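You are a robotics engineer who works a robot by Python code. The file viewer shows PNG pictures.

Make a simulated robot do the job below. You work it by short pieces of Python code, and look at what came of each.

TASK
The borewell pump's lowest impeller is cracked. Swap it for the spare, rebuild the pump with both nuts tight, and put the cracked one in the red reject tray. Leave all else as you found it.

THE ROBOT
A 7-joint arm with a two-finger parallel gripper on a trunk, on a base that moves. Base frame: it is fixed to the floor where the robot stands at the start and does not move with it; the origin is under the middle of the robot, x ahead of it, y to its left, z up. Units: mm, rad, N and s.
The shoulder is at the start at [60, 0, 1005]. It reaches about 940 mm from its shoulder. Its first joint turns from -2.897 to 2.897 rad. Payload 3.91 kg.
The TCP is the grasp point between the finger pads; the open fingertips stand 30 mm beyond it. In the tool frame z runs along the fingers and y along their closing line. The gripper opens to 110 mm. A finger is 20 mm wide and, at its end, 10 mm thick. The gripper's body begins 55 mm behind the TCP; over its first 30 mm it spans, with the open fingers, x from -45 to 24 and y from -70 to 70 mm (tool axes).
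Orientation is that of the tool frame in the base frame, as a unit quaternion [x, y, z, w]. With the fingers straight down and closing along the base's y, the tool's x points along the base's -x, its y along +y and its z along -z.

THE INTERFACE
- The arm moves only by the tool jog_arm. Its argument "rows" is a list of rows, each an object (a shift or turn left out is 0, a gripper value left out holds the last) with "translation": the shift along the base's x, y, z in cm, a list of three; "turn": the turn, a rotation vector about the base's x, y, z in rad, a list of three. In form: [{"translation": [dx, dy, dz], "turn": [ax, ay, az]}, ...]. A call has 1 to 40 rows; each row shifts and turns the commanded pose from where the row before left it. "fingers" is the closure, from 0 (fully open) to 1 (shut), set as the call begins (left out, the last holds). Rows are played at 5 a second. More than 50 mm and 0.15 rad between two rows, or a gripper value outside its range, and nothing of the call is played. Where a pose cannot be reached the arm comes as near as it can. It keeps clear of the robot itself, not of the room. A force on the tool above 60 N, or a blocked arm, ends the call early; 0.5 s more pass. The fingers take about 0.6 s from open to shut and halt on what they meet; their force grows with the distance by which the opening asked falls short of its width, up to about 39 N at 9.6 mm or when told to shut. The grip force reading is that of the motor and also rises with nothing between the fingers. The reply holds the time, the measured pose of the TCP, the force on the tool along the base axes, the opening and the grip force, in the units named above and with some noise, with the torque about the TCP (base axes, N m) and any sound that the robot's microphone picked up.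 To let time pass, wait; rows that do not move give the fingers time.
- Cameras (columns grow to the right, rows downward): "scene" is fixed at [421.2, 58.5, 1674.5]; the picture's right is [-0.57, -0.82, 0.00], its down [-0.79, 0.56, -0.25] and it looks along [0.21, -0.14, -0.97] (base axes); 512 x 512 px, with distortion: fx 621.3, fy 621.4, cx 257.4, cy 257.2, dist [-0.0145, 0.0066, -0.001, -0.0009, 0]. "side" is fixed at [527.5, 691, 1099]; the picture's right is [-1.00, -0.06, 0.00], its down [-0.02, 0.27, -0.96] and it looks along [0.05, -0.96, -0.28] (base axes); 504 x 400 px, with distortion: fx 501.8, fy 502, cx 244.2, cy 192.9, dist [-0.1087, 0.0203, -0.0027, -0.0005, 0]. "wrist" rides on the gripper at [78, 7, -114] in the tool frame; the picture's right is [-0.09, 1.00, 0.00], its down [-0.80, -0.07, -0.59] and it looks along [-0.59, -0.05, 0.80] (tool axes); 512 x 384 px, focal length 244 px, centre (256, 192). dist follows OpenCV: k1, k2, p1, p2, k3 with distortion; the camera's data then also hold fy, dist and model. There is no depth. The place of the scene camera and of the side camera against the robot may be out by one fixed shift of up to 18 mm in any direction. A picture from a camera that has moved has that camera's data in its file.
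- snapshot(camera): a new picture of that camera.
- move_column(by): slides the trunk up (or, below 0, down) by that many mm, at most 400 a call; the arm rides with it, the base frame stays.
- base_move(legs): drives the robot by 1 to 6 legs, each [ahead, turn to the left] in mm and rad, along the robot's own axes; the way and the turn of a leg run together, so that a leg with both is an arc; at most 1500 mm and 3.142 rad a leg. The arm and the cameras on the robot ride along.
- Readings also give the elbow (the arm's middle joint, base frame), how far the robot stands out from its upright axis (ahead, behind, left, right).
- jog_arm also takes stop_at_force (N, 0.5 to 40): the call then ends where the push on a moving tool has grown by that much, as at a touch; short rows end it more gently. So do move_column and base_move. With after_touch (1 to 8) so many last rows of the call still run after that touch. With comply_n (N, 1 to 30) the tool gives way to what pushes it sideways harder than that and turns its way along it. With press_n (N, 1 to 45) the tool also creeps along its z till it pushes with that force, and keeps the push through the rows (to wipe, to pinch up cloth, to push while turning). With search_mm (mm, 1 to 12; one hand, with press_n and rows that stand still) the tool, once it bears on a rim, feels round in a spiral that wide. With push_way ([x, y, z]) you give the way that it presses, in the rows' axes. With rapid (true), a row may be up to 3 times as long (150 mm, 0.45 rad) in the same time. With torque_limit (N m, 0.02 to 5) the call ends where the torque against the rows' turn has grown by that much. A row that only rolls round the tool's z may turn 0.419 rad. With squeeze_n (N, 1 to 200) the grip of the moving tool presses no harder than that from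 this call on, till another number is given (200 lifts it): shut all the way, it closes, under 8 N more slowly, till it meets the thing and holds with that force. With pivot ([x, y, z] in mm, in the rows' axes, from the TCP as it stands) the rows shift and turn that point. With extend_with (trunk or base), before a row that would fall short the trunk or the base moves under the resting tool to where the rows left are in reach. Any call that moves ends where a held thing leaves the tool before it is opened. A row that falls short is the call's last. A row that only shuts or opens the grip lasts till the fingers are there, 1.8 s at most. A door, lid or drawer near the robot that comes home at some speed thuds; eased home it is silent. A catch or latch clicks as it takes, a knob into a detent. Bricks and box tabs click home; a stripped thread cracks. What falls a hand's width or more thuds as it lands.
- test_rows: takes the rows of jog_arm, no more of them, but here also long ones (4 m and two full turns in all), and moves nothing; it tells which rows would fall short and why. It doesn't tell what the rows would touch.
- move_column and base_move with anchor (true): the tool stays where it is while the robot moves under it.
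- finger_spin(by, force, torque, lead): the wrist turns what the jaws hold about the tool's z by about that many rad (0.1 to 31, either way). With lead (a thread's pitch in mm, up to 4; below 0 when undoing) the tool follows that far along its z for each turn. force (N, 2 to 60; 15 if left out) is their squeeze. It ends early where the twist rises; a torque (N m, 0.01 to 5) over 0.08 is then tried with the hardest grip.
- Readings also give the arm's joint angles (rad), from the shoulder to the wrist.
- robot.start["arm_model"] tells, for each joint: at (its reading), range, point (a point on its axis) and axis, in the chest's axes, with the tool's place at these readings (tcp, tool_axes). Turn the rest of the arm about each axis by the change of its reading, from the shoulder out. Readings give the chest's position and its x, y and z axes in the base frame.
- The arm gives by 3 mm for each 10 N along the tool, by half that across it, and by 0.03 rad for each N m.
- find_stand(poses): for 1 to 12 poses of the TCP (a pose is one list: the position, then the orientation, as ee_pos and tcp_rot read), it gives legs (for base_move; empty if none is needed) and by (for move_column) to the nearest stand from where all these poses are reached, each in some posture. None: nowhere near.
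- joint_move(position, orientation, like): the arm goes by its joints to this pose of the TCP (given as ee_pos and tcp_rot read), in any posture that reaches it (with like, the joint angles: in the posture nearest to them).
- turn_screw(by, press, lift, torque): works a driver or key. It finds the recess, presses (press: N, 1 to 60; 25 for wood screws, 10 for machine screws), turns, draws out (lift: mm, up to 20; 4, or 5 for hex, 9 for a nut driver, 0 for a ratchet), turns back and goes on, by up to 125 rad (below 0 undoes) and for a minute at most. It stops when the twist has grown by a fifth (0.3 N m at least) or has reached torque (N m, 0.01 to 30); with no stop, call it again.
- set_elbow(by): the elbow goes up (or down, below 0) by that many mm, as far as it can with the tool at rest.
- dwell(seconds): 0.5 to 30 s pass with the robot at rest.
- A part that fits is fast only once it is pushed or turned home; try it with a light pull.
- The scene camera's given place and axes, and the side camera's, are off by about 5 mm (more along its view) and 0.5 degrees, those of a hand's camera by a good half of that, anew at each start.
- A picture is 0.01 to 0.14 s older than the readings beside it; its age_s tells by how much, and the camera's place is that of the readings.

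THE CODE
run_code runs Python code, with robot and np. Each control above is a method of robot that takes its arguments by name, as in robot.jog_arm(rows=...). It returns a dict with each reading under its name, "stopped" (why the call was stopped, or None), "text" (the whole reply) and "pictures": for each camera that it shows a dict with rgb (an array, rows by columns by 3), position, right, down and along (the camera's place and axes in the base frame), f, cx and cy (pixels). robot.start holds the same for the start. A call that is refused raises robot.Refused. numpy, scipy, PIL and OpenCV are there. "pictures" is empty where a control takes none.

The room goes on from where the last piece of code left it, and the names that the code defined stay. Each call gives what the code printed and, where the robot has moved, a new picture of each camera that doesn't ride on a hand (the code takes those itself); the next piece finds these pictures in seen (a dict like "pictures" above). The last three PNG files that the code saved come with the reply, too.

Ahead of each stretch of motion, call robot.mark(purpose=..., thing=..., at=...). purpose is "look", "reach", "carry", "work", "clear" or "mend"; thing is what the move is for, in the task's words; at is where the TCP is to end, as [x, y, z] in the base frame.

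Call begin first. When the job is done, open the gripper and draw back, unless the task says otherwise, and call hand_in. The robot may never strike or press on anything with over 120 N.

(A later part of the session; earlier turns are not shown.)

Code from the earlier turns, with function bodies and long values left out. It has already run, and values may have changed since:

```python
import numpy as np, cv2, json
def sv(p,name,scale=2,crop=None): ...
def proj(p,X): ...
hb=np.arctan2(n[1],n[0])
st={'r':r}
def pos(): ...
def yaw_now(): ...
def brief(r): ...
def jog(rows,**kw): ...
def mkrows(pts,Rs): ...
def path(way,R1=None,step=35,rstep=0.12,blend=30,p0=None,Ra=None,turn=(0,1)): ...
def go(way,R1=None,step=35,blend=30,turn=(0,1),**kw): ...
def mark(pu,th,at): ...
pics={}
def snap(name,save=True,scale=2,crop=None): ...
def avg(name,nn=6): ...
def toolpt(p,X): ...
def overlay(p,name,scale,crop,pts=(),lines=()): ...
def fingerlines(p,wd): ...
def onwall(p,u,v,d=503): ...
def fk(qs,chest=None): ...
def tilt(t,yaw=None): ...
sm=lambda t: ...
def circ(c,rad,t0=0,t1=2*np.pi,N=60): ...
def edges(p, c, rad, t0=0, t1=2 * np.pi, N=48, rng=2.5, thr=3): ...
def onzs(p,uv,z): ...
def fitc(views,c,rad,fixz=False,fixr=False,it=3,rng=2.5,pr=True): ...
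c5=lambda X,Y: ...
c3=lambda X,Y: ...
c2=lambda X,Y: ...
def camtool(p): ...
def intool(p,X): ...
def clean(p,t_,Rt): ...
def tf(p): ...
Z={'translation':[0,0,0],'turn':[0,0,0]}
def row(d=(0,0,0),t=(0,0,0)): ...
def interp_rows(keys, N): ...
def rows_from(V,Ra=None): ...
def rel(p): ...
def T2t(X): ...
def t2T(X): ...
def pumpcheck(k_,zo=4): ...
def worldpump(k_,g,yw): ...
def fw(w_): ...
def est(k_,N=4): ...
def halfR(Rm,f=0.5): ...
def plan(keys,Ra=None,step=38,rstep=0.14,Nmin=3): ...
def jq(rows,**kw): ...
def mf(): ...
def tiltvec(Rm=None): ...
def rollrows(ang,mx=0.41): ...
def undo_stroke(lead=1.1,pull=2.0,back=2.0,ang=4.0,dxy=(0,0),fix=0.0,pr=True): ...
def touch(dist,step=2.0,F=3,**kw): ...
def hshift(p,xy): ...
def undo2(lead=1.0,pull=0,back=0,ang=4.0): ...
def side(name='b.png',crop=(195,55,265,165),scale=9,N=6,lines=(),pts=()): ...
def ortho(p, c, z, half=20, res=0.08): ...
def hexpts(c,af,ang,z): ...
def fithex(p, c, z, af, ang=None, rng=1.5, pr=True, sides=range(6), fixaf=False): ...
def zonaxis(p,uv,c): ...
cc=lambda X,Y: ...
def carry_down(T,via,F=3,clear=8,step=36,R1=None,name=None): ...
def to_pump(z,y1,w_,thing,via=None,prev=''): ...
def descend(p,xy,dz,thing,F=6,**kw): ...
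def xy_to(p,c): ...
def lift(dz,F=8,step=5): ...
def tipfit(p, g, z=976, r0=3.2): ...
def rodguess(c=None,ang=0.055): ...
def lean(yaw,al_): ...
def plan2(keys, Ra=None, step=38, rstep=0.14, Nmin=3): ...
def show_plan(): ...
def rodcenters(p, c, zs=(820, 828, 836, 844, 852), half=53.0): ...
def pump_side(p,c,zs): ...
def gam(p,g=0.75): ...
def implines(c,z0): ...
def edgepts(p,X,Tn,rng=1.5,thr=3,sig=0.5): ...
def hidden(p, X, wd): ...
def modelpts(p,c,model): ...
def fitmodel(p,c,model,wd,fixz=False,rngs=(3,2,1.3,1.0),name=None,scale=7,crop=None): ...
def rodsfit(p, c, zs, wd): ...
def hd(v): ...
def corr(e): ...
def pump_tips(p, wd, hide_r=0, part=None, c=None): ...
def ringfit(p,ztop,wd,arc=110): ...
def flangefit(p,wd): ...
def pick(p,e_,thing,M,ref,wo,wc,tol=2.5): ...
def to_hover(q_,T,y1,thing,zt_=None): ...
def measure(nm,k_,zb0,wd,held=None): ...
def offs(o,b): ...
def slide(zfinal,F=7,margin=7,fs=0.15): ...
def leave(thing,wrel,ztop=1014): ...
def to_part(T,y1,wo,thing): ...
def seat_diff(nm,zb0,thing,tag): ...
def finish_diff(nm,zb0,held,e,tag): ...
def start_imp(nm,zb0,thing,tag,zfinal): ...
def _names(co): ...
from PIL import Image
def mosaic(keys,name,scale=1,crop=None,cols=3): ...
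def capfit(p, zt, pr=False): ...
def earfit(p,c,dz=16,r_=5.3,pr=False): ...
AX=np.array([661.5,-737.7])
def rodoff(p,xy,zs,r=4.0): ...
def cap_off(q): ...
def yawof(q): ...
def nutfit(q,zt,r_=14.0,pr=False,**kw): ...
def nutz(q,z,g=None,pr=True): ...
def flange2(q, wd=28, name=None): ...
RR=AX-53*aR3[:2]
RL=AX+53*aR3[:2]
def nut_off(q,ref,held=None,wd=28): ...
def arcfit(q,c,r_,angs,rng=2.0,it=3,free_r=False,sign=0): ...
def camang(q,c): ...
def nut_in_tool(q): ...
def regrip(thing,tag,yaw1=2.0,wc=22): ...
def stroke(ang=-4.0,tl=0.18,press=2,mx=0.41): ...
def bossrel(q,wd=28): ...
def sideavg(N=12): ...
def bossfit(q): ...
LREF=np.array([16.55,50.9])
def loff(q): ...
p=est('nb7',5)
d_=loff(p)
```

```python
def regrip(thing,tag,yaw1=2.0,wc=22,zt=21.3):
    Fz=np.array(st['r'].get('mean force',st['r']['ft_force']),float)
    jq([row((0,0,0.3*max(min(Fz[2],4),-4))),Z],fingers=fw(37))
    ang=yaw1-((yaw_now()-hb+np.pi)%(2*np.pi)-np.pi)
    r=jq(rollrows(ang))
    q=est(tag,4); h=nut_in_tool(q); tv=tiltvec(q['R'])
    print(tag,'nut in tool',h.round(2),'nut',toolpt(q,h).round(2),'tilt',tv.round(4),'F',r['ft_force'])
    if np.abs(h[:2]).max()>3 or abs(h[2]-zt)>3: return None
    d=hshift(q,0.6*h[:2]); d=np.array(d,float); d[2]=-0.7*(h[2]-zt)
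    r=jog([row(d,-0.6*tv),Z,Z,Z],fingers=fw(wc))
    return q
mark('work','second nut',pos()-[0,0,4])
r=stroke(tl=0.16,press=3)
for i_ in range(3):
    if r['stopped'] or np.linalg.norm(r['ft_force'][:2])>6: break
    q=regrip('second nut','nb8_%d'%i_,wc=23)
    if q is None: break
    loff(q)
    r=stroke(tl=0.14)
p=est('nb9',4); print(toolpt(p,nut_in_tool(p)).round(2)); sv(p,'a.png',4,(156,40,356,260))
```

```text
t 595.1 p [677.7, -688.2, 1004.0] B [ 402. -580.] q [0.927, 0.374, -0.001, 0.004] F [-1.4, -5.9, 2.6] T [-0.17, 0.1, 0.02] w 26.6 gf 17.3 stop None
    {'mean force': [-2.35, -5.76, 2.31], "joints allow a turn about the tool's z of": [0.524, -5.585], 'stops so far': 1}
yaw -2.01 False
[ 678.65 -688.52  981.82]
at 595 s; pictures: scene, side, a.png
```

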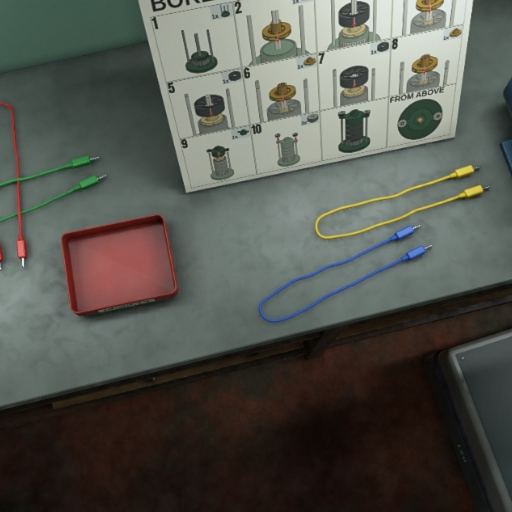

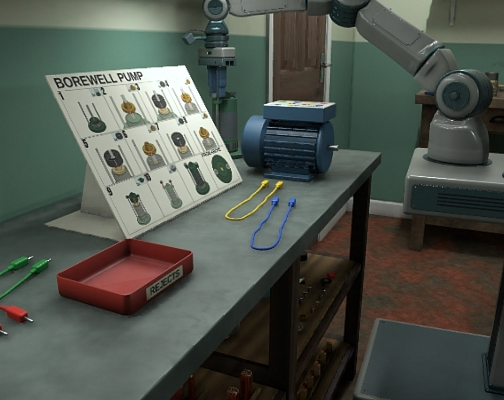

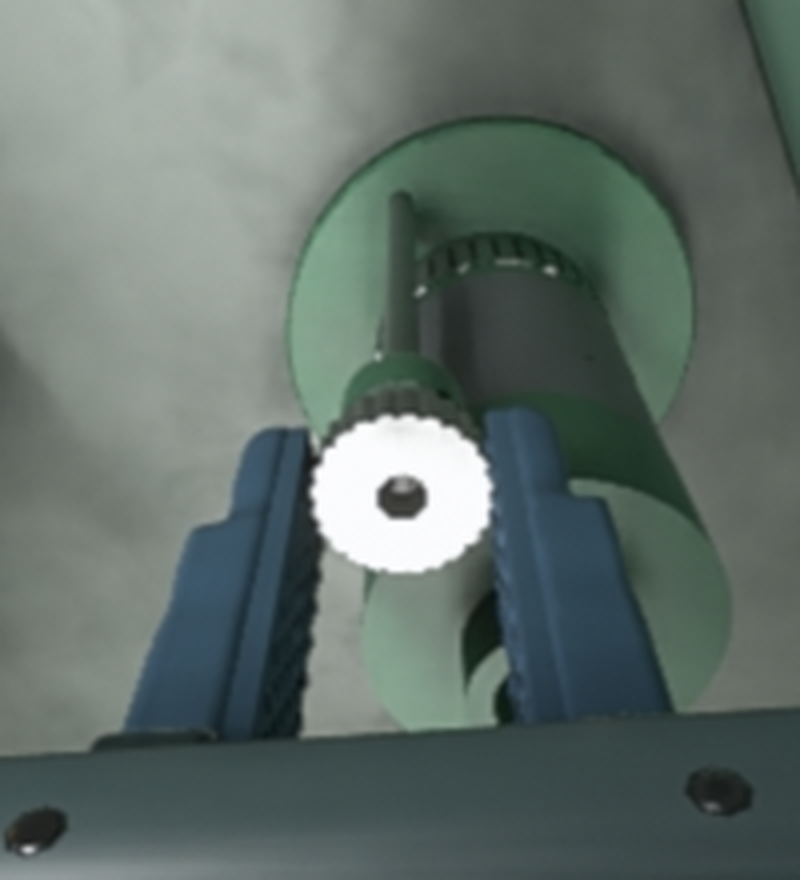

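```python
for i_ in range(3):
    q=regrip('second nut','nb8_%d'%i_,wc=23)
    if q is None: break
    loff(q)
    r=stroke(tl=0.14)
    if r['stopped'] or np.linalg.norm(r['mean force'][:2])>6: break
p=est('nb9',4); print(toolpt(p,nut_in_tool(p)).round(2),flange2(p)); sv(p,'a.png',4,(156,40,356,260))
```

```text
nb8_0 nut in tool [ 1.120e+00 -1.000e-02  2.208e+01] nut [ 678.84 -687.19  982.07] tilt [ 0.0042  0.006  -0.    ] F [0.6, 0.7, 0.6]
t 599.4 p [677.9, -685.0, 1003.7] B [ 401. -577.] q [0.73, -0.684, 0.0, 0.0] F [-2.0, 2.3, 1.4] T [0.07, 0.09, 0.02] w 27.2 gf 15.4 stop None
    {'mean force': [-1.9, 2.04, 1.76], "joints allow a turn about the tool's z of": [4.538, -1.571], 'stops so far': 1}
boss [ 662.75 -737.61  982.25] nut [ 678.84 -687.19  982.07] rel [16.09 50.42 -0.18] need [0.46 0.48] [ 0.0042  0.006  -0.    ]
t 602.4 p [677.6, -688.8, 1003.3] B [ 402. -581.] q [0.926, 0.378, 0.0, 0.002] F [-2.7, -4.2, 3.5] T [-0.1, 0.16, 0.01] w 27.2 gf 16.3 stop None
    {'mean force': [-3.49, -4.59, 3.19], "joints allow a turn about the tool's z of": [0.524, -5.585], 'stops so far': 1}
yaw -2.0 False
nb8_1 nut in tool [-0.18  0.69 22.69] nut [ 678.27 -687.21  980.89] tilt [ 0.001   0.0017 -0.    ] F [0.6, 0.1, -0.8]
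t 606.9 p [678.1, -686.0, 1002.9] B [ 401. -578.] q [0.729, -0.685, -0.001, 0.0] F [-0.6, -0.2, 2.3] T [-0.01, 0.03, -0.02] w 27.0 gf 15.9 stop None
    {'mean force': [-0.5, -0.09, 2.68], "joints allow a turn about the tool's z of": [4.538, -1.571], 'stops so far': 1}
boss [ 662.05 -737.77  982.33] nut [ 678.27 -687.21  980.89] rel [16.22 50.56 -1.45] need [0.33 0.34] [ 0.001   0.0017 -0.    ]
t 609.9 p [679.4, -688.6, 1003.1] B [ 403. -580.] q [0.928, 0.373, 0.002, -0.001] F [0.7, -3.3, 3.2] T [-0.05, 0.05, 0.0] w 26.9 gf 15.8 stop None
    {'mean force': [1.56, -3.29, 0.89], "joints allow a turn about the tool's z of": [0.524, -5.585], 'stops so far': 1}
yaw -2.01 False
nb8_2 nut in tool [-0.56  0.43 22.44] nut [ 679.57 -686.59  980.18] tilt [ 0.0002  0.0019 -0.    ] F [-0.6, -0.4, 0.3]
t 614.3 p [679.2, -687.4, 1001.9] B [ 403. -579.] q [0.729, -0.684, 0.0, 0.0] F [1.3, -0.4, 1.9] T [-0.03, -0.02, -0.03] w 27.0 gf 16.8 stop None
    {'mean force': [2.14, -1.25, 2.82], "joints allow a turn about the tool's z of": [4.538, -1.571], 'stops so far': 1}
boss [ 663.31 -737.51  982.89] nut [ 679.57 -686.59  980.18] rel [16.26 50.92 -2.71] need [ 0.29 -0.02] [ 0.0002  0.0019 -0.    ]
t 617.3 p [677.9, -687.8, 1001.4] B [ 402. -580.] q [0.926, 0.376, 0.001, 0.001] F [-0.7, -3.9, 1.5] T [-0.06, 0.0, 0.0] w 27.0 gf 15.6 stop None
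    {'mean force': [-0.33, -4.0, 2.28], "joints allow a turn about the tool's z of": [0.524, -5.585], 'stops so far': 1}
yaw -2.0 False
[ 678.48 -688.    980.04] (array([ 662.87163714, -738.94968827,  810.        ]), 55, 0.12)
at 617 s; pictures: scene, side, a.png
```

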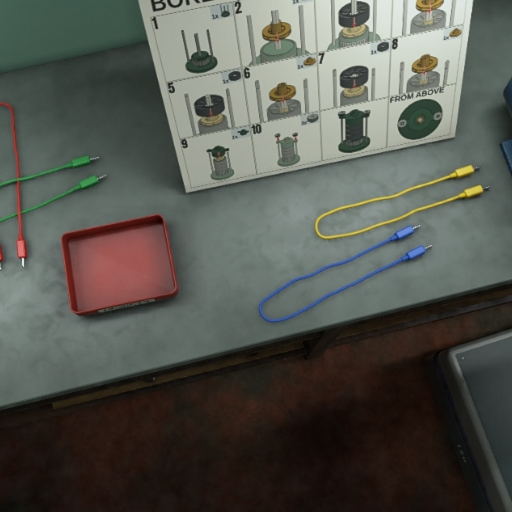

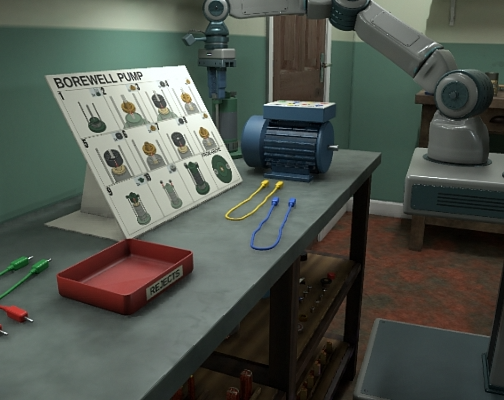

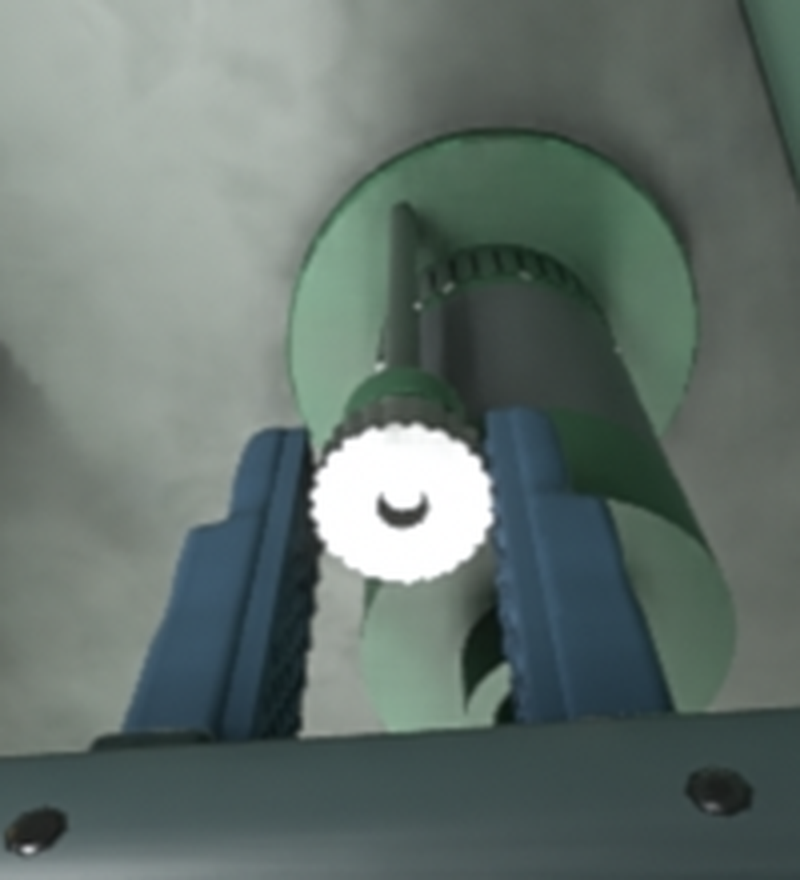

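```python
for i_ in range(2):
    q=regrip('second nut','nb10_%d'%i_,wc=23)
    if q is None: break
    loff(q)
    r=stroke(tl=0.14,mx=0.41 if i_==0 else 0.3)
    if r['stopped'] or np.linalg.norm(r['mean force'][:2])>6: break
p=est('nb11',4); print(toolpt(p,nut_in_tool(p)).round(2),flange2(p)); sv(p,'a.png',4,(156,40,356,260)); side('b.png',crop=(200,70,255,135),scale=14)
```

```text
nb10_0 nut in tool [-0.06 -0.06 21.55] nut [ 679.58 -687.02  979.36] tilt [ 0.0023 -0.0012  0.    ] F [1.3, 0.2, 0.0]
t 621.7 p [679.1, -686.6, 1000.4] B [ 402. -578.] q [0.729, -0.684, 0.001, -0.001] F [2.6, 0.4, 0.1] T [0.0, 0.0, 0.05] w 27.0 gf 16.4 stop None
    {'mean force': [2.53, -0.42, 0.58], "joints allow a turn about the tool's z of": [4.538, -1.571], 'stops so far': 1}
boss [ 663.26 -738.    982.88] nut [ 679.58 -687.02  979.36] rel [16.32 50.97 -3.52] need [ 0.23 -0.07] [ 0.0023 -0.0012  0.    ]
t 624.7 p [678.3, -688.1, 998.5] B [ 402. -580.] q [0.925, 0.379, 0.002, 0.001] F [3.5, -5.5, 2.4] T [-0.04, -0.04, 0.04] w 27.0 gf 15.6 stop None
    {'mean force': [3.28, -4.81, 1.95], "joints allow a turn about the tool's z of": [0.524, -5.585], 'stops so far': 1}
yaw -2.0 False
nb10_1 nut in tool [ 0.03 -0.22 21.3 ] nut [ 679.02 -685.68  977.36] tilt [ 0.0015  0.0001 -0.    ] F [-0.2, 0.4, -0.4]
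t 629.5 p [678.8, -684.7, 998.3] B [ 401. -576.] q [0.729, -0.685, 0.001, 0.0] F [0.9, 0.4, 0.1] T [0.02, 0.05, 0.0] w 26.8 gf 16.0 stop None
    {'mean force': [1.11, -0.15, 0.19], "joints allow a turn about the tool's z of": [4.538, -1.571], 'stops so far': 1}
boss [ 662.88 -736.96  982.23] nut [ 679.02 -685.68  977.36] rel [16.14 51.27 -4.87] need [ 0.41 -0.37] [ 0.0015  0.0001 -0.    ]
t 633.3 p [677.8, -689.0, 998.0] B [ 402. -581.] q [0.927, 0.374, 0.001, 0.001] F [-2.0, -4.3, 1.1] T [-0.14, -0.06, -0.04] w 26.9 gf 15.9 stop None
    {'mean force': [1.14, -4.69, 1.79], "joints allow a turn about the tool's z of": [0.524, -5.585], 'stops so far': 1}
yaw -2.01 False
[ 678.53 -688.35  978.37] (array([ 662.88848511, -739.51206383,  810.        ]), 56, 0.12)
at 633 s; pictures: scene, side, a.png, b.png
```

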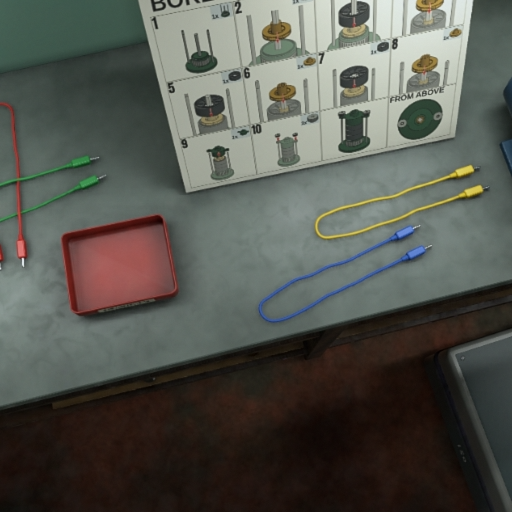

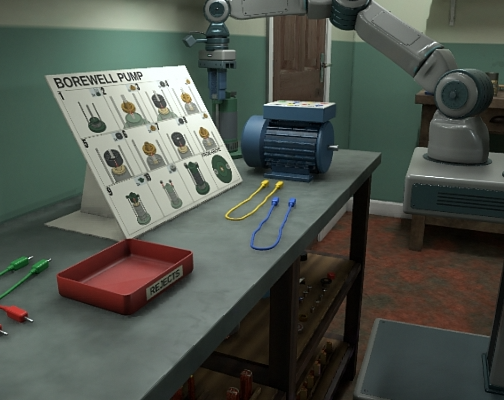

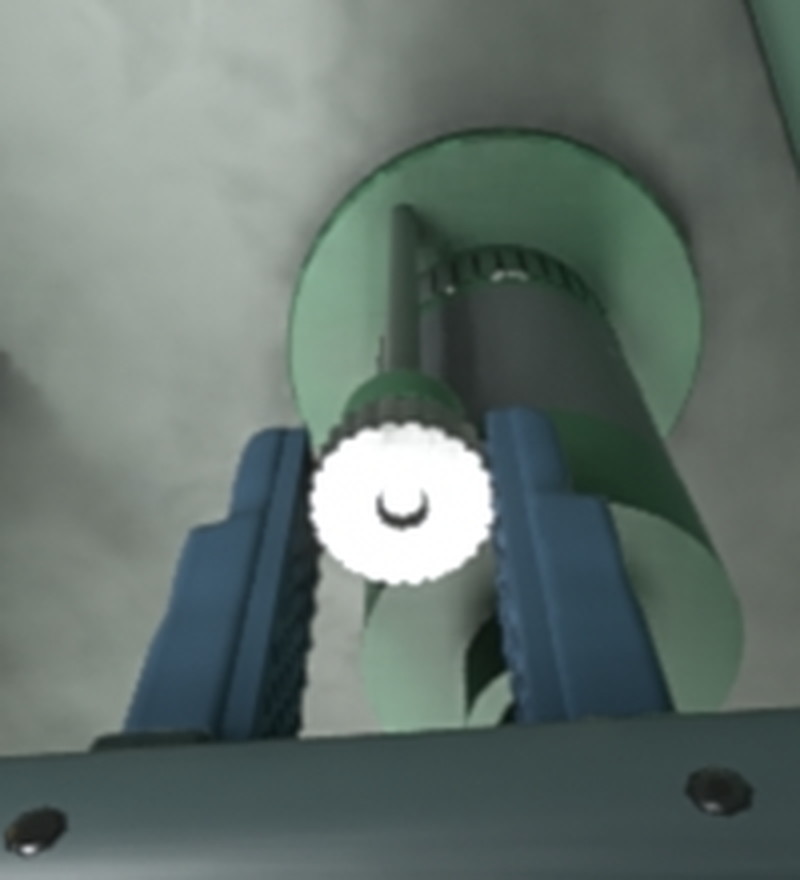

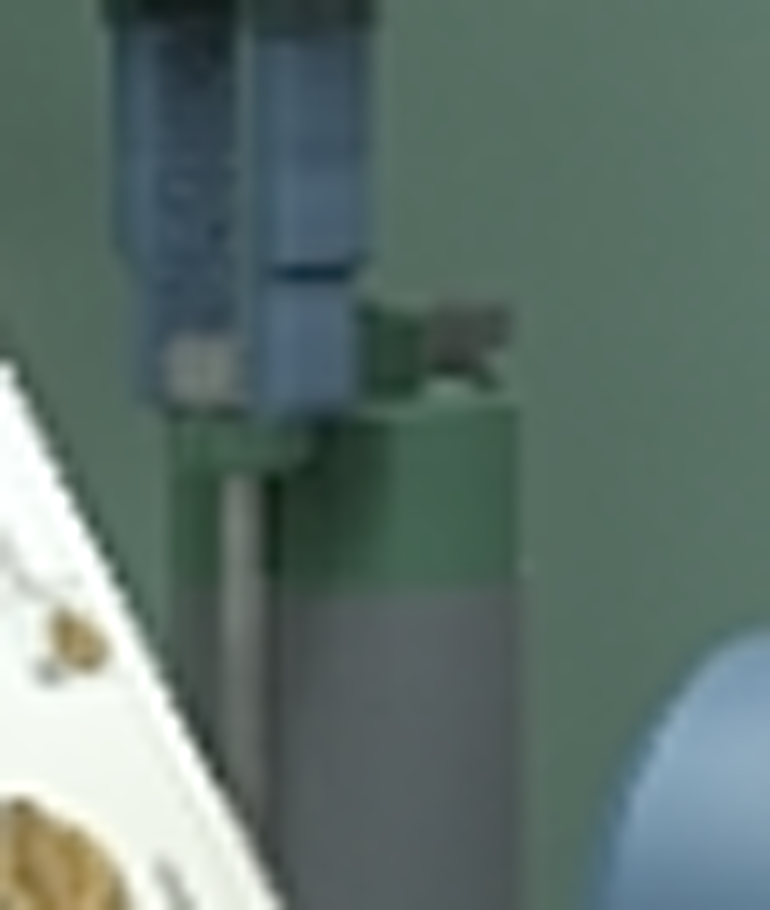

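```python
q=regrip('second nut','nb12',wc=21.5)
loff(q)
r=stroke(tl=0.16,mx=0.2)
p=est('nb13',4); print(toolpt(p,nut_in_tool(p)).round(2),flange2(p)); sv(p,'a.png',3,(106,20,406,260)); side('b.png',crop=(200,70,255,135),scale=14)
```

```text
nb12 nut in tool [-0.19 -0.09 20.84] nut [ 678.45 -685.85  976.91] tilt [-0.0013  0.0011  0.    ] F [-0.4, 0.3, -0.1]
t 637.6 p [678.2, -685.1, 997.8] B [ 401. -577.] q [0.73, -0.684, 0.0, 0.001] F [-1.1, 0.8, 0.2] T [0.02, 0.04, 0.02] w 27.0 gf 19.6 stop None
    {'mean force': [-0.11, 0.54, 0.51], "joints allow a turn about the tool's z of": [4.538, -1.571], 'stops so far': 1}
boss [ 662.36 -737.    982.25] nut [ 678.45 -685.85  976.91] rel [16.09 51.15 -5.34] need [ 0.46 -0.25] [-0.0013  0.0011  0.    ]
t 643.2 p [679.3, -686.9, 995.6] B [ 403. -578.] q [0.505, 0.863, -0.002, -0.001] F [0.2, -0.9, 0.4] T [-0.03, -0.05, -0.15] w 26.6 gf 18.4 stop stopped in row 15: the torque grew by the amount asked; the commanded pose is now the measured one
    {"joints allow a turn about the tool's z of": [1.92, -4.363], 'stops so far': 1, 'stopped in row 15': 'the torque grew by the amount asked; the commanded pose is now the measured one'}
yaw -0.69 False
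[ 680.2  -689.1   974.34] (array([ 663.08699238, -738.19375772,  810.        ]), 40, 0.17)
at 643 s; pictures: scene, side, a.png, b.png
```

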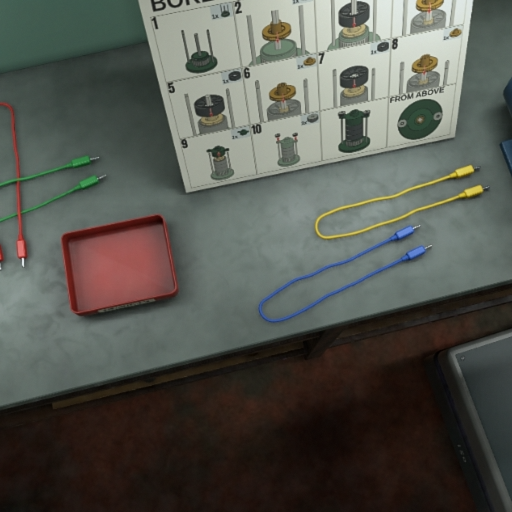

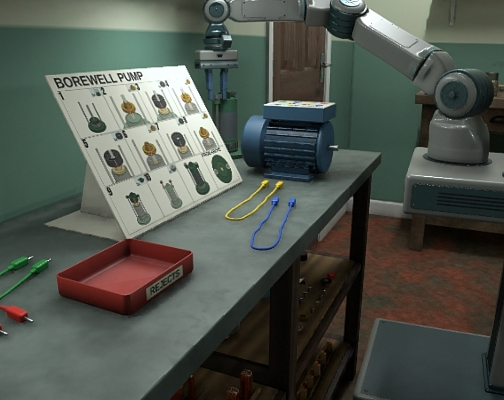

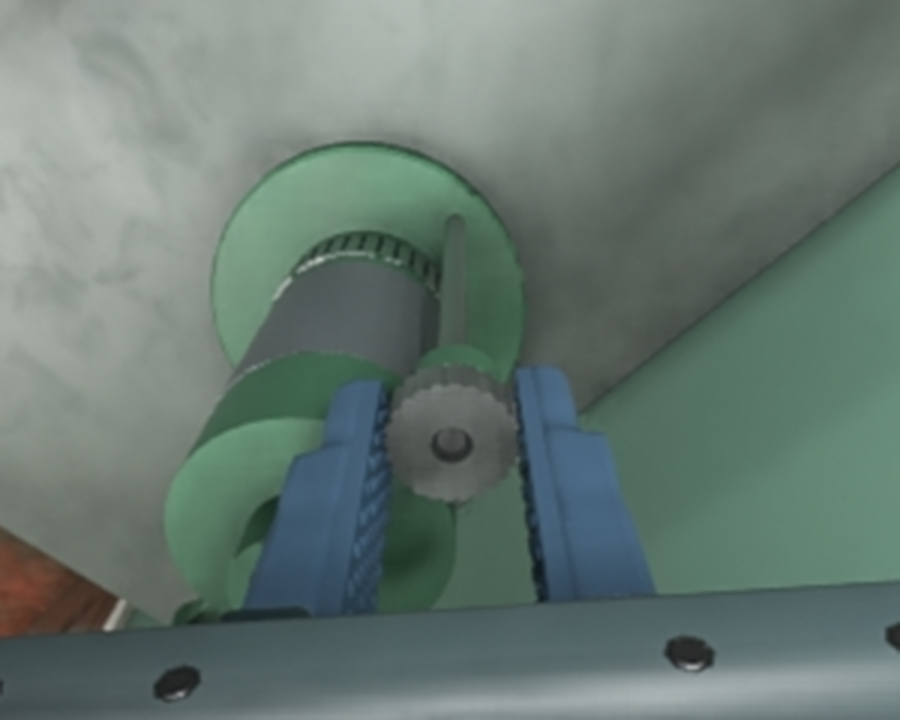

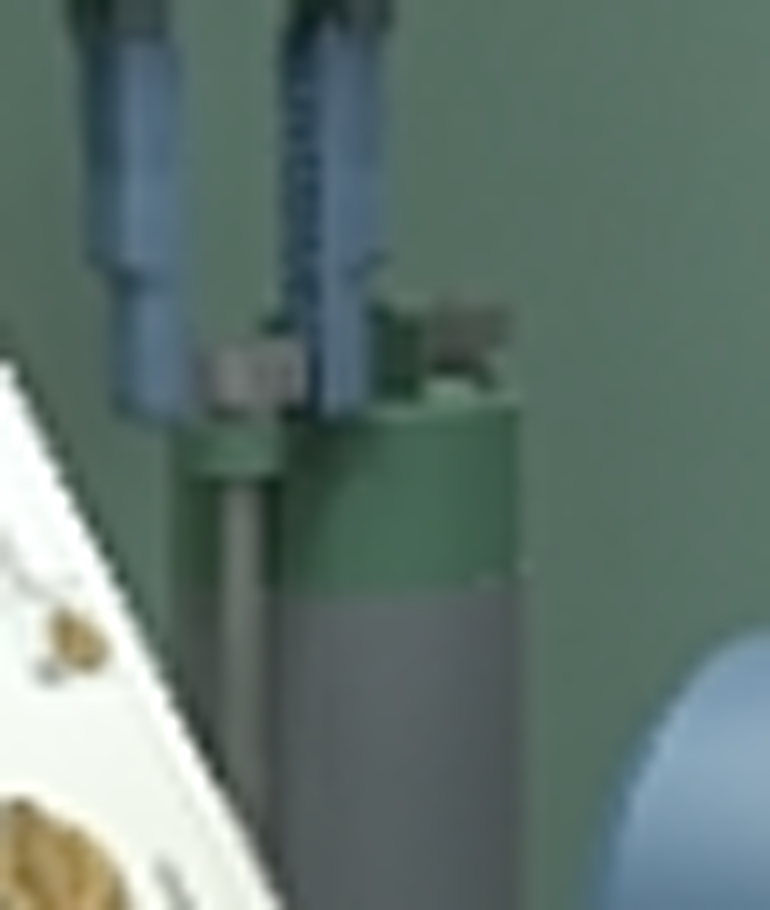

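```python
def torq(N=8):
    T_=[]
    for i_ in range(N):
        s_=robot.snapshot(camera='side'); T_.append(s_.get('ft_torque',[np.nan]*3))
    return np.mean(T_,0).round(3)
print(torq())
def crop_nut(q,c,name=None,h=24,s=14):
    u,v=np.array(proj(q,c)).ravel()[:2]
    im=Image.fromarray(np.clip(q['rgb']*1.5,0,255).astype(np.uint8)).crop((int(u)-h,int(v)-h,int(u)+h,int(v)+h)).resize((2*h*s,2*h*s),Image.BICUBIC); return im
ims=[]
for k_ in ['nb13','l2']:
    q=pics[k_]; c_=fitc([(q,)],toolpt(q,np.array([0,0,20.])),13.9,fixr=True,pr=True)[0]
    print(k_,intool(q,c_).round(2),flange2(q,28 if k_!='l2' else 40)); ims.append(crop_nut(q,c_))
M_=Image.new('RGB',(ims[0].width*2,ims[0].height)); [M_.paste(im,(i_*im.width,0)) for i_,im in enumerate(ims)]; M_.save('a.png')
```

```text
[nan nan nan]
c [ 679.5  -687.61  977.37] B [ 403.2 -578.8] r 13.9 n [43] med 0.16
nb13 [-0.89  0.09 19.33] (array([ 663.08699238, -738.19375772,  810.        ]), 40, 0.17)
c [ 678.39 -686.58  979.19] B [ 401.8 -578.2] r 13.9 n [48] med 0.25
l2 [ 0.96  0.04 19.18] (array([ 663.09180803, -737.25102134,  810.        ]), 53, 0.15)
at 643 s; pictures: a.png
```

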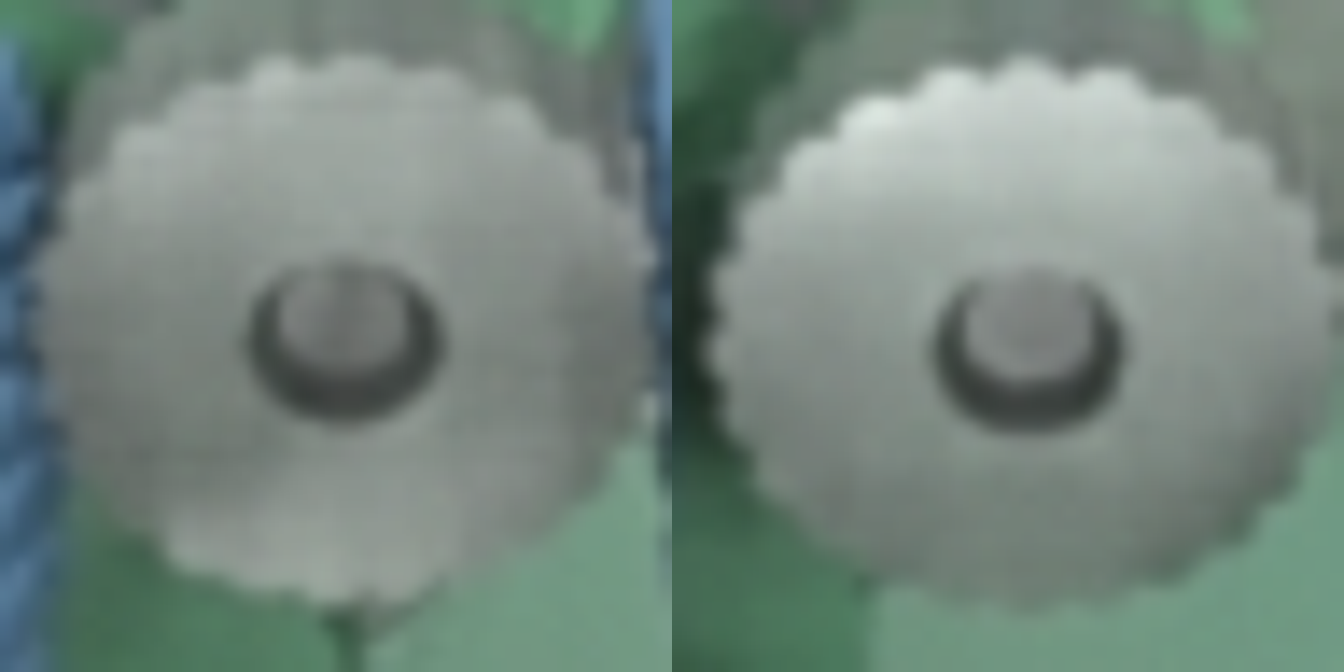

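```python
mark('work','second nut',pos())
r=jog([row((0,0,0),(0,0,-0.03))]+[Z,Z],fingers=1.0)
r=jog([row((0,0,0),(0,0,-0.05))]*12,torque_limit=0.3)
print(yaw_now()-hb)
p=est('nb14',4); print(flange2(p), rodoff(p,RL,np.arange(830,900,5.))[:2], rodoff(pics['nb13'],RL,np.arange(830,900,5.))[:2])
sv(p,'a.png',3,(106,20,406,260))
```

```text
t 643.9 p [679.3, -686.9, 995.6] B [ 403. -578.] q [0.513, 0.858, -0.002, -0.001] F [-2.8, -1.0, 0.7] T [0.01, -0.01, 0.12] w 26.3 gf 37.3 stop None
    {'mean force': [-1.73, -1.28, 0.63], "joints allow a turn about the tool's z of": [1.92, -4.363], 'stops so far': 1}
t 646.7 p [679.2, -687.0, 995.5] B [ 403. -578.] q [0.743, 0.669, 0.0, -0.002] F [0.1, -0.1, -0.3] T [-0.02, -0.02, 0.22] w 26.3 gf 37.8 stop None
    {"joints allow a turn about the tool's z of": [1.222, -4.887], 'stops so far': 1}
-1.307261683549514
(array([ 663.66504909, -736.99491517,  810.        ]), 47, 0.15) (np.float64(0.8206113920793123), np.float64(7.698456429113191)) (np.float64(1.0177704566573267), np.float64(7.451451303574206))
at 647 s; pictures: scene, side, a.png
```

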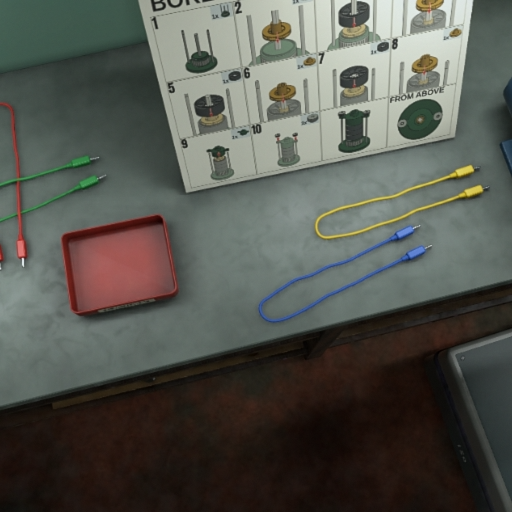

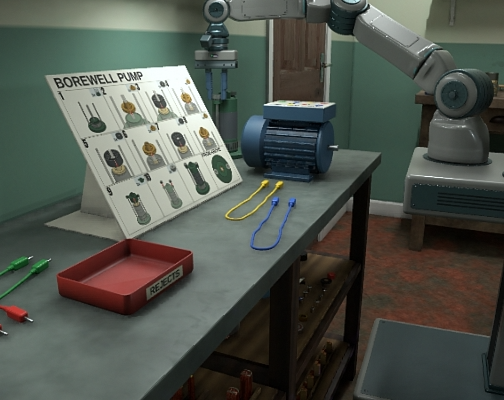

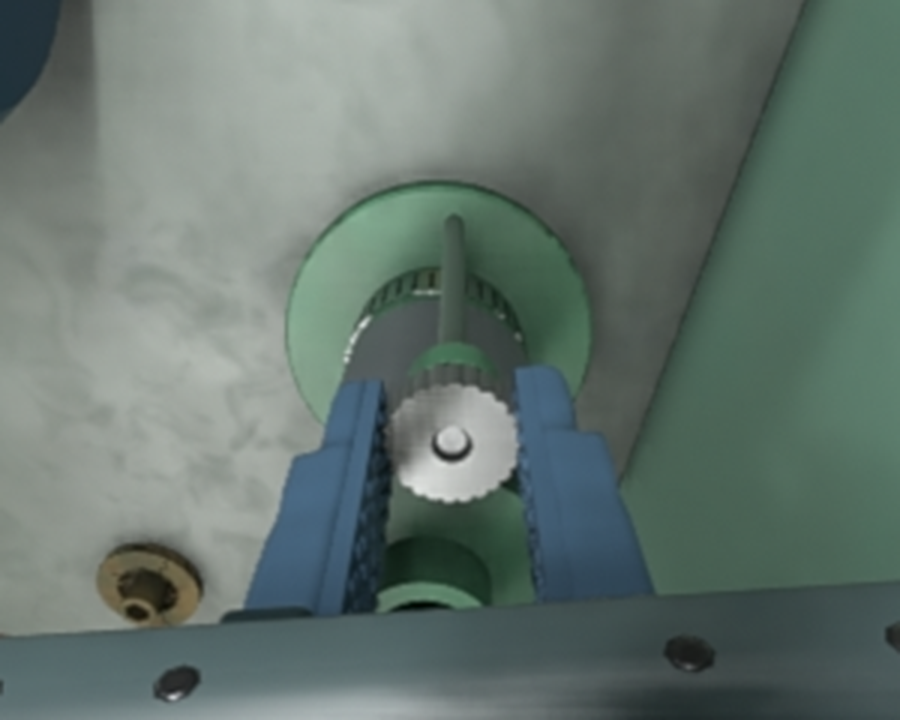

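```python
r=leave('second nut',37,1019)
p=est('nc0',4)
s0=p['tcp']; y0=yaw_now(); y1=hb+2.0
T=np.array([645.4,-788.3,1018.])
keys=[(0,s0,y0),(0.5,(s0+T)/2+np.array([0,0,5.]),(y0+y1)/2),(1,T,y1)]
rows=plan(keys,halfR(p['R']),step=38,rstep=0.145)
t_=robot.test_rows(rows=rows)['text']; print(len(rows),t_[:200],y0-hb, np.sum([r_['turn'] for r_ in rows],0))
if 'every row' in t_:
    mark('reach','first nut',T)
    jog(rows)
    p=est('nc1',4); h=intool(p,nutfit(p,41,pr=True)[0]); print(h.round(2),tiltvec(p['R']),yaw_now()-hb,flange2(p,37))
    mosaic(['nc0','nc1'],'a.png',3,(136,40,376,260))
```

```text
24 every row is in reach -1.3185623735099583 [-4.87550637e-04 -4.62162456e-04  3.31814101e+00]
t 653.3 p [644.5, -788.0, 1018.2] B [ 407. -685.] q [0.73, -0.683, 0.001, -0.001] F [0.2, 0.1, -0.4] T [-0.01, 0.02, -0.02] w 37.4 gf 0.0 stop None
    {"joints allow a turn about the tool's z of": [4.712, -1.396], 'stops so far': 1}
c [ 646.16 -788.9   982.37] B [ 408.5 -685.3] r 14.0 n [48] med 0.21
[ 0.26 -1.42 36.62] [-0.00079869 -0.00133593  0.        ] 2.005547788825508 (array([ 662.62120913, -736.96427239,  810.        ]), 56, 0.23)
at 653 s; pictures: scene, side, a.png
```

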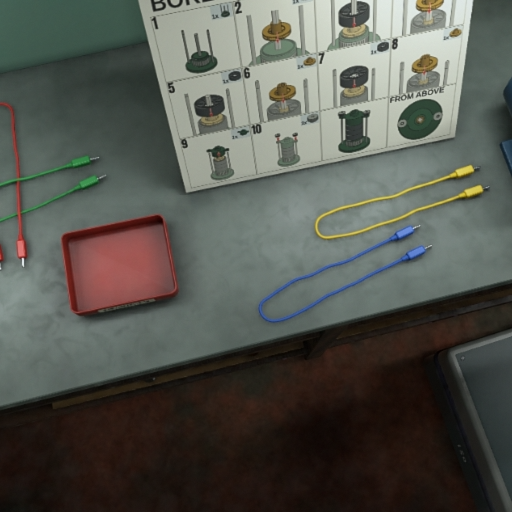

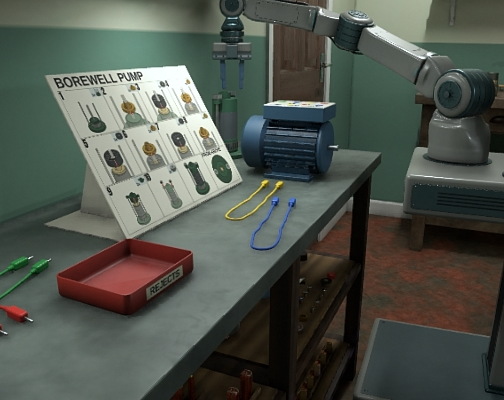

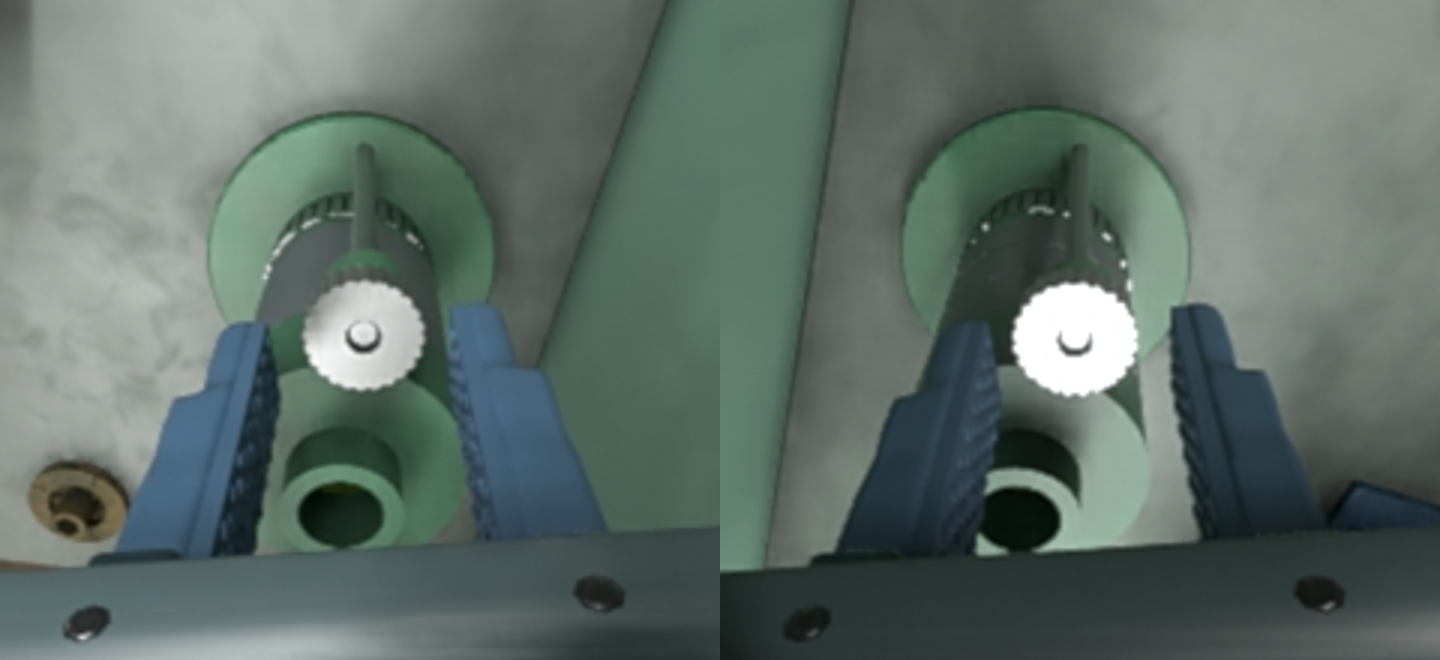

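```python
c_,r_=nutz(p,978.6,[646,-788]); e_=intool(p,c_)-np.array([0,0,21.]); print(e_)
r=descend(p,0.8*e_[:2],-e_[2],'first nut',F=5)
q=est('nc2',4); h=nut_in_tool(q); tv=tiltvec(q['R']); print(h.round(2),toolpt(q,h).round(2))
assert r['stopped'] is None and np.abs(h[:2]).max()<2.5
d=np.array(hshift(q,0.6*h[:2]),float); d[2]=-0.7*(h[2]-21)
r=jog([row(d,-0.5*tv),Z,Z,Z],fingers=1.0)
p=est('nc3',4); print(nut_in_tool(p).round(2))
```

```text
c [ 646.24 -786.94  978.6 ] B [ 407.9 -683.4] r 14.36 n [48] med 0.2
[-1.69130938 -1.62764352 19.38521309]
t 654.5 p [644.7, -786.7, 996.7] B [ 406. -684.] q [0.73, -0.684, 0.001, -0.001] F [0.6, -0.2, -0.8] T [-0.03, -0.01, 0.02] w 37.4 gf 0.0 stop None
    {"joints allow a turn about the tool's z of": [4.712, -1.396], 'stops so far': 1}
[ 0.55  0.2  18.78] [ 645.22 -787.79  977.79]
t 655.4 p [644.6, -786.9, 997.2] B [ 406. -684.] q [0.73, -0.684, 0.001, -0.001] F [-1.2, 0.2, -0.8] T [0.03, 0.0, 0.01] w 26.6 gf 39.2 stop None
    {'mean force': [-0.98, 0.21, -0.2], "joints allow a turn about the tool's z of": [4.712, -1.396], 'stops so far': 1}
[-0.03  0.14 19.75]
at 655 s; pictures: scene, side
```

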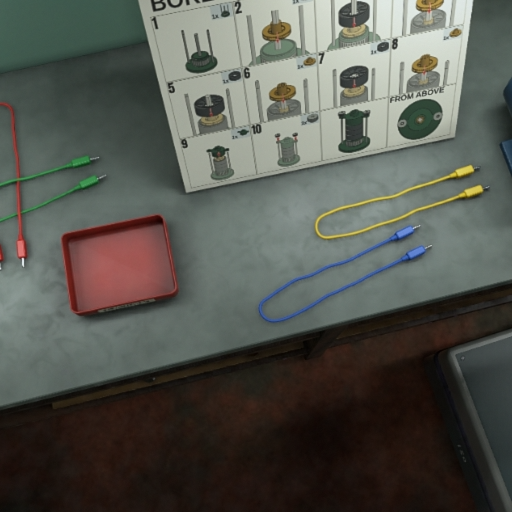

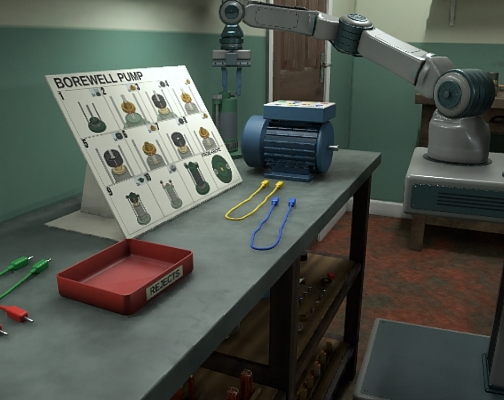

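```python
mark('work','first nut',pos())
r=jog([row((0,0,0),(0,0,-0.1))]*12,torque_limit=0.34)
print(yaw_now()-hb)
p=est('nc4',4); print(flange2(p)); sv(p,'a.png',3,(136,20,436,260))
```

```text
t 658.3 p [645.5, -787.8, 997.1] B [ 408. -684.] q [-0.221, 0.975, 0.0, 0.001] F [2.8, -0.1, 0.0] T [-0.03, 0.0, 0.18] w 26.6 gf 38.6 stop None
    {"joints allow a turn about the tool's z of": [3.665, -2.618], 'stops so far': 1}
0.814050756590298
(array([ 661.7760465 , -736.83134955,  810.        ]), 53, 0.18)
at 658 s; pictures: scene, side, a.png
```

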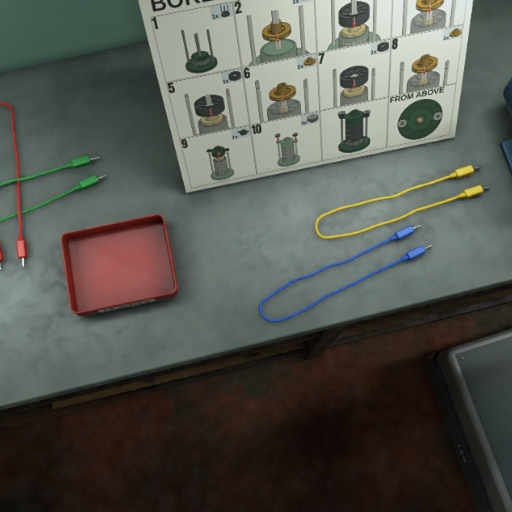

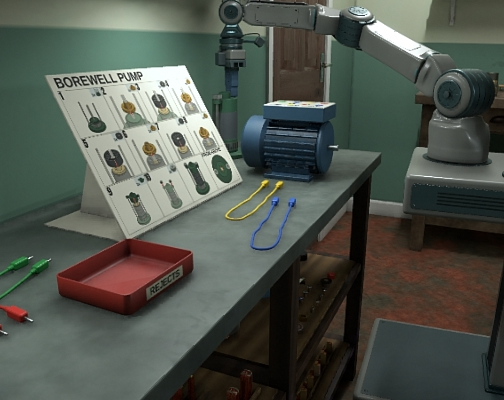

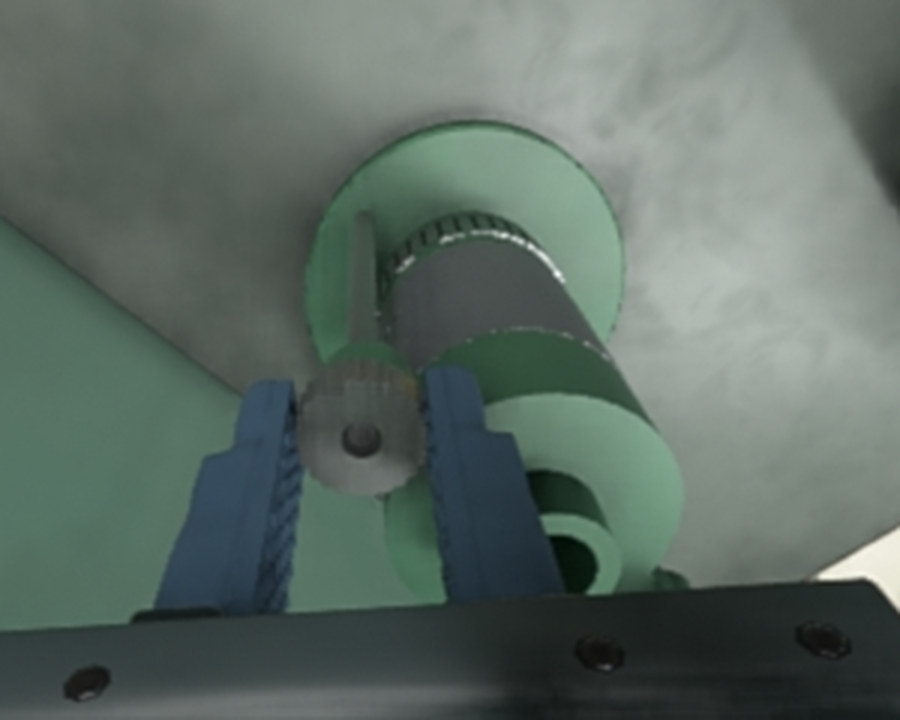

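```python
r=jog([row((0.3,0,-0.2),(0,0,-0.08))]+[row((0,0,0),(0,0,-0.1))]*13,torque_limit=0.17)
print(yaw_now()-hb)
p=est('nc5',4); print(flange2(p)); sv(p,'a.png',3,(166,20,496,260))
```

```text
t 662.2 p [646.7, -788.1, 996.5] B [ 409. -684.] q [0.449, 0.894, -0.001, -0.003] F [-2.8, -0.3, 0.4] T [-0.01, -0.03, 0.25] w 26.6 gf 39.2 stop None
    {"joints allow a turn about the tool's z of": [2.269, -4.014], 'stops so far': 1}
-0.5626107174222279
(array([ 663.71335443, -736.91325274,  810.        ]), 29, 0.11)
at 662 s; pictures: scene, side, a.png
```

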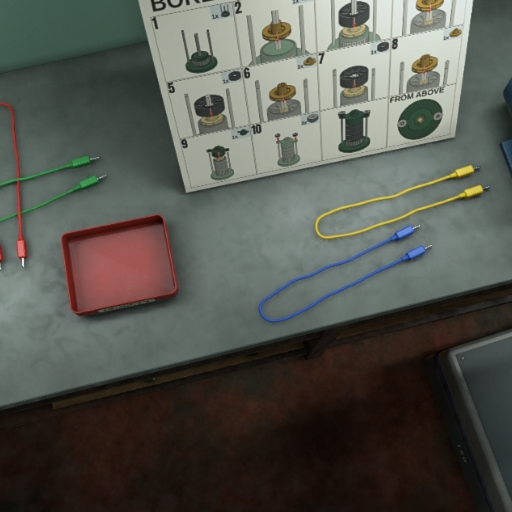

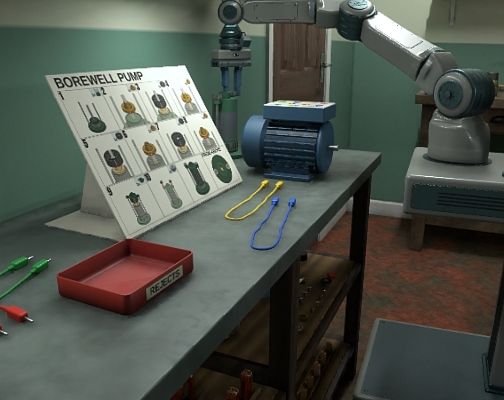

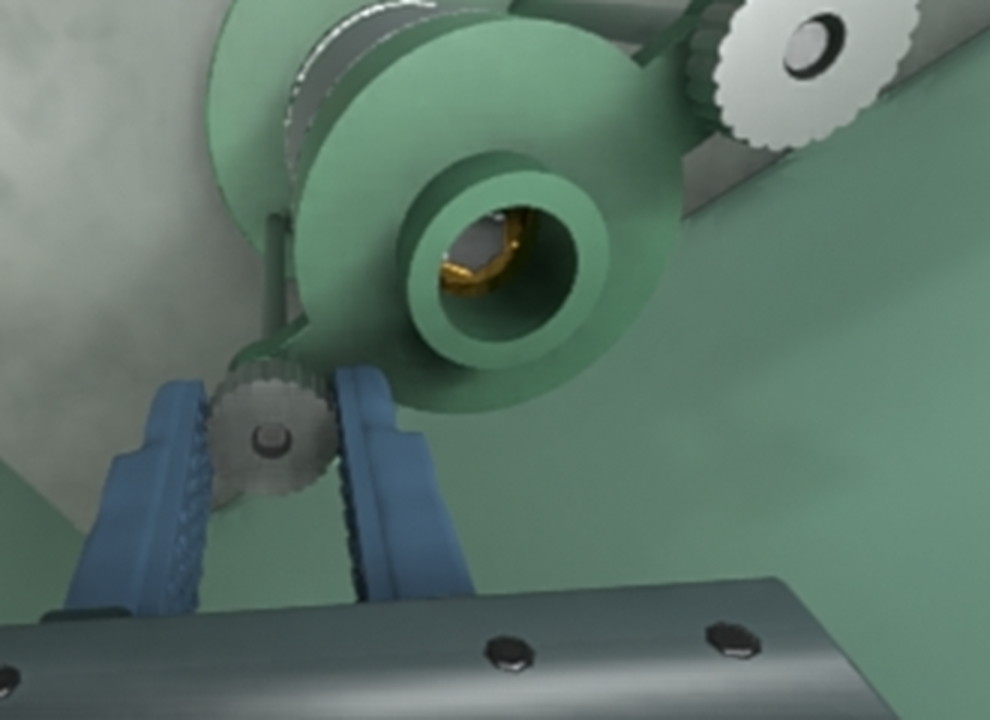

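```python
ims=[]
for k_ in ['nc3','nc4','nc5','nb13','nb14','k3']:
    q=pics[k_]
    im=q['rgb'][138:194,228:286].astype(float); g=im.mean(2); lo,hi=np.percentile(g,[2,98])
    ims.append(Image.fromarray(np.clip((im-lo)/(hi-lo)*255,0,255).astype(np.uint8)).resize((58*8,56*8),Image.BICUBIC))
M_=Image.new('RGB',(58*8*3,56*8*2)); [M_.paste(im,((i_%3)*im.width,(i_//3)*im.height)) for i_,im in enumerate(ims)]; M_.save('a.png')
side('b.png',crop=(200,70,255,135),scale=14)
q=pics['nc5']; b_=bossfit(q); print(b_)
for k_ in ['nc5']:
    q=pics[k_]
    print(fitc([(q,)],np.r_[RR+[1,0],977.5],13.9,fixr=True,pr=True), fitmodel(q,np.r_[RL+[1,0],977.5],[('c',13.9,0,0,180)],28,rngs=(3,2,1.3,1)))
```

```text
[ 662.72976166 -736.37925548  981.9613064 ]
c [ 646.66 -788.53  976.62] B [ 408.9 -684.8] r 13.9 n [43] med 0.27
(array([ 646.65847104, -788.53427941,  976.61511832]), 13.9) (array([ 679.00422035, -686.75116998,  979.74581613]), 31, 0.32)
at 662 s; pictures: a.png, b.png
```

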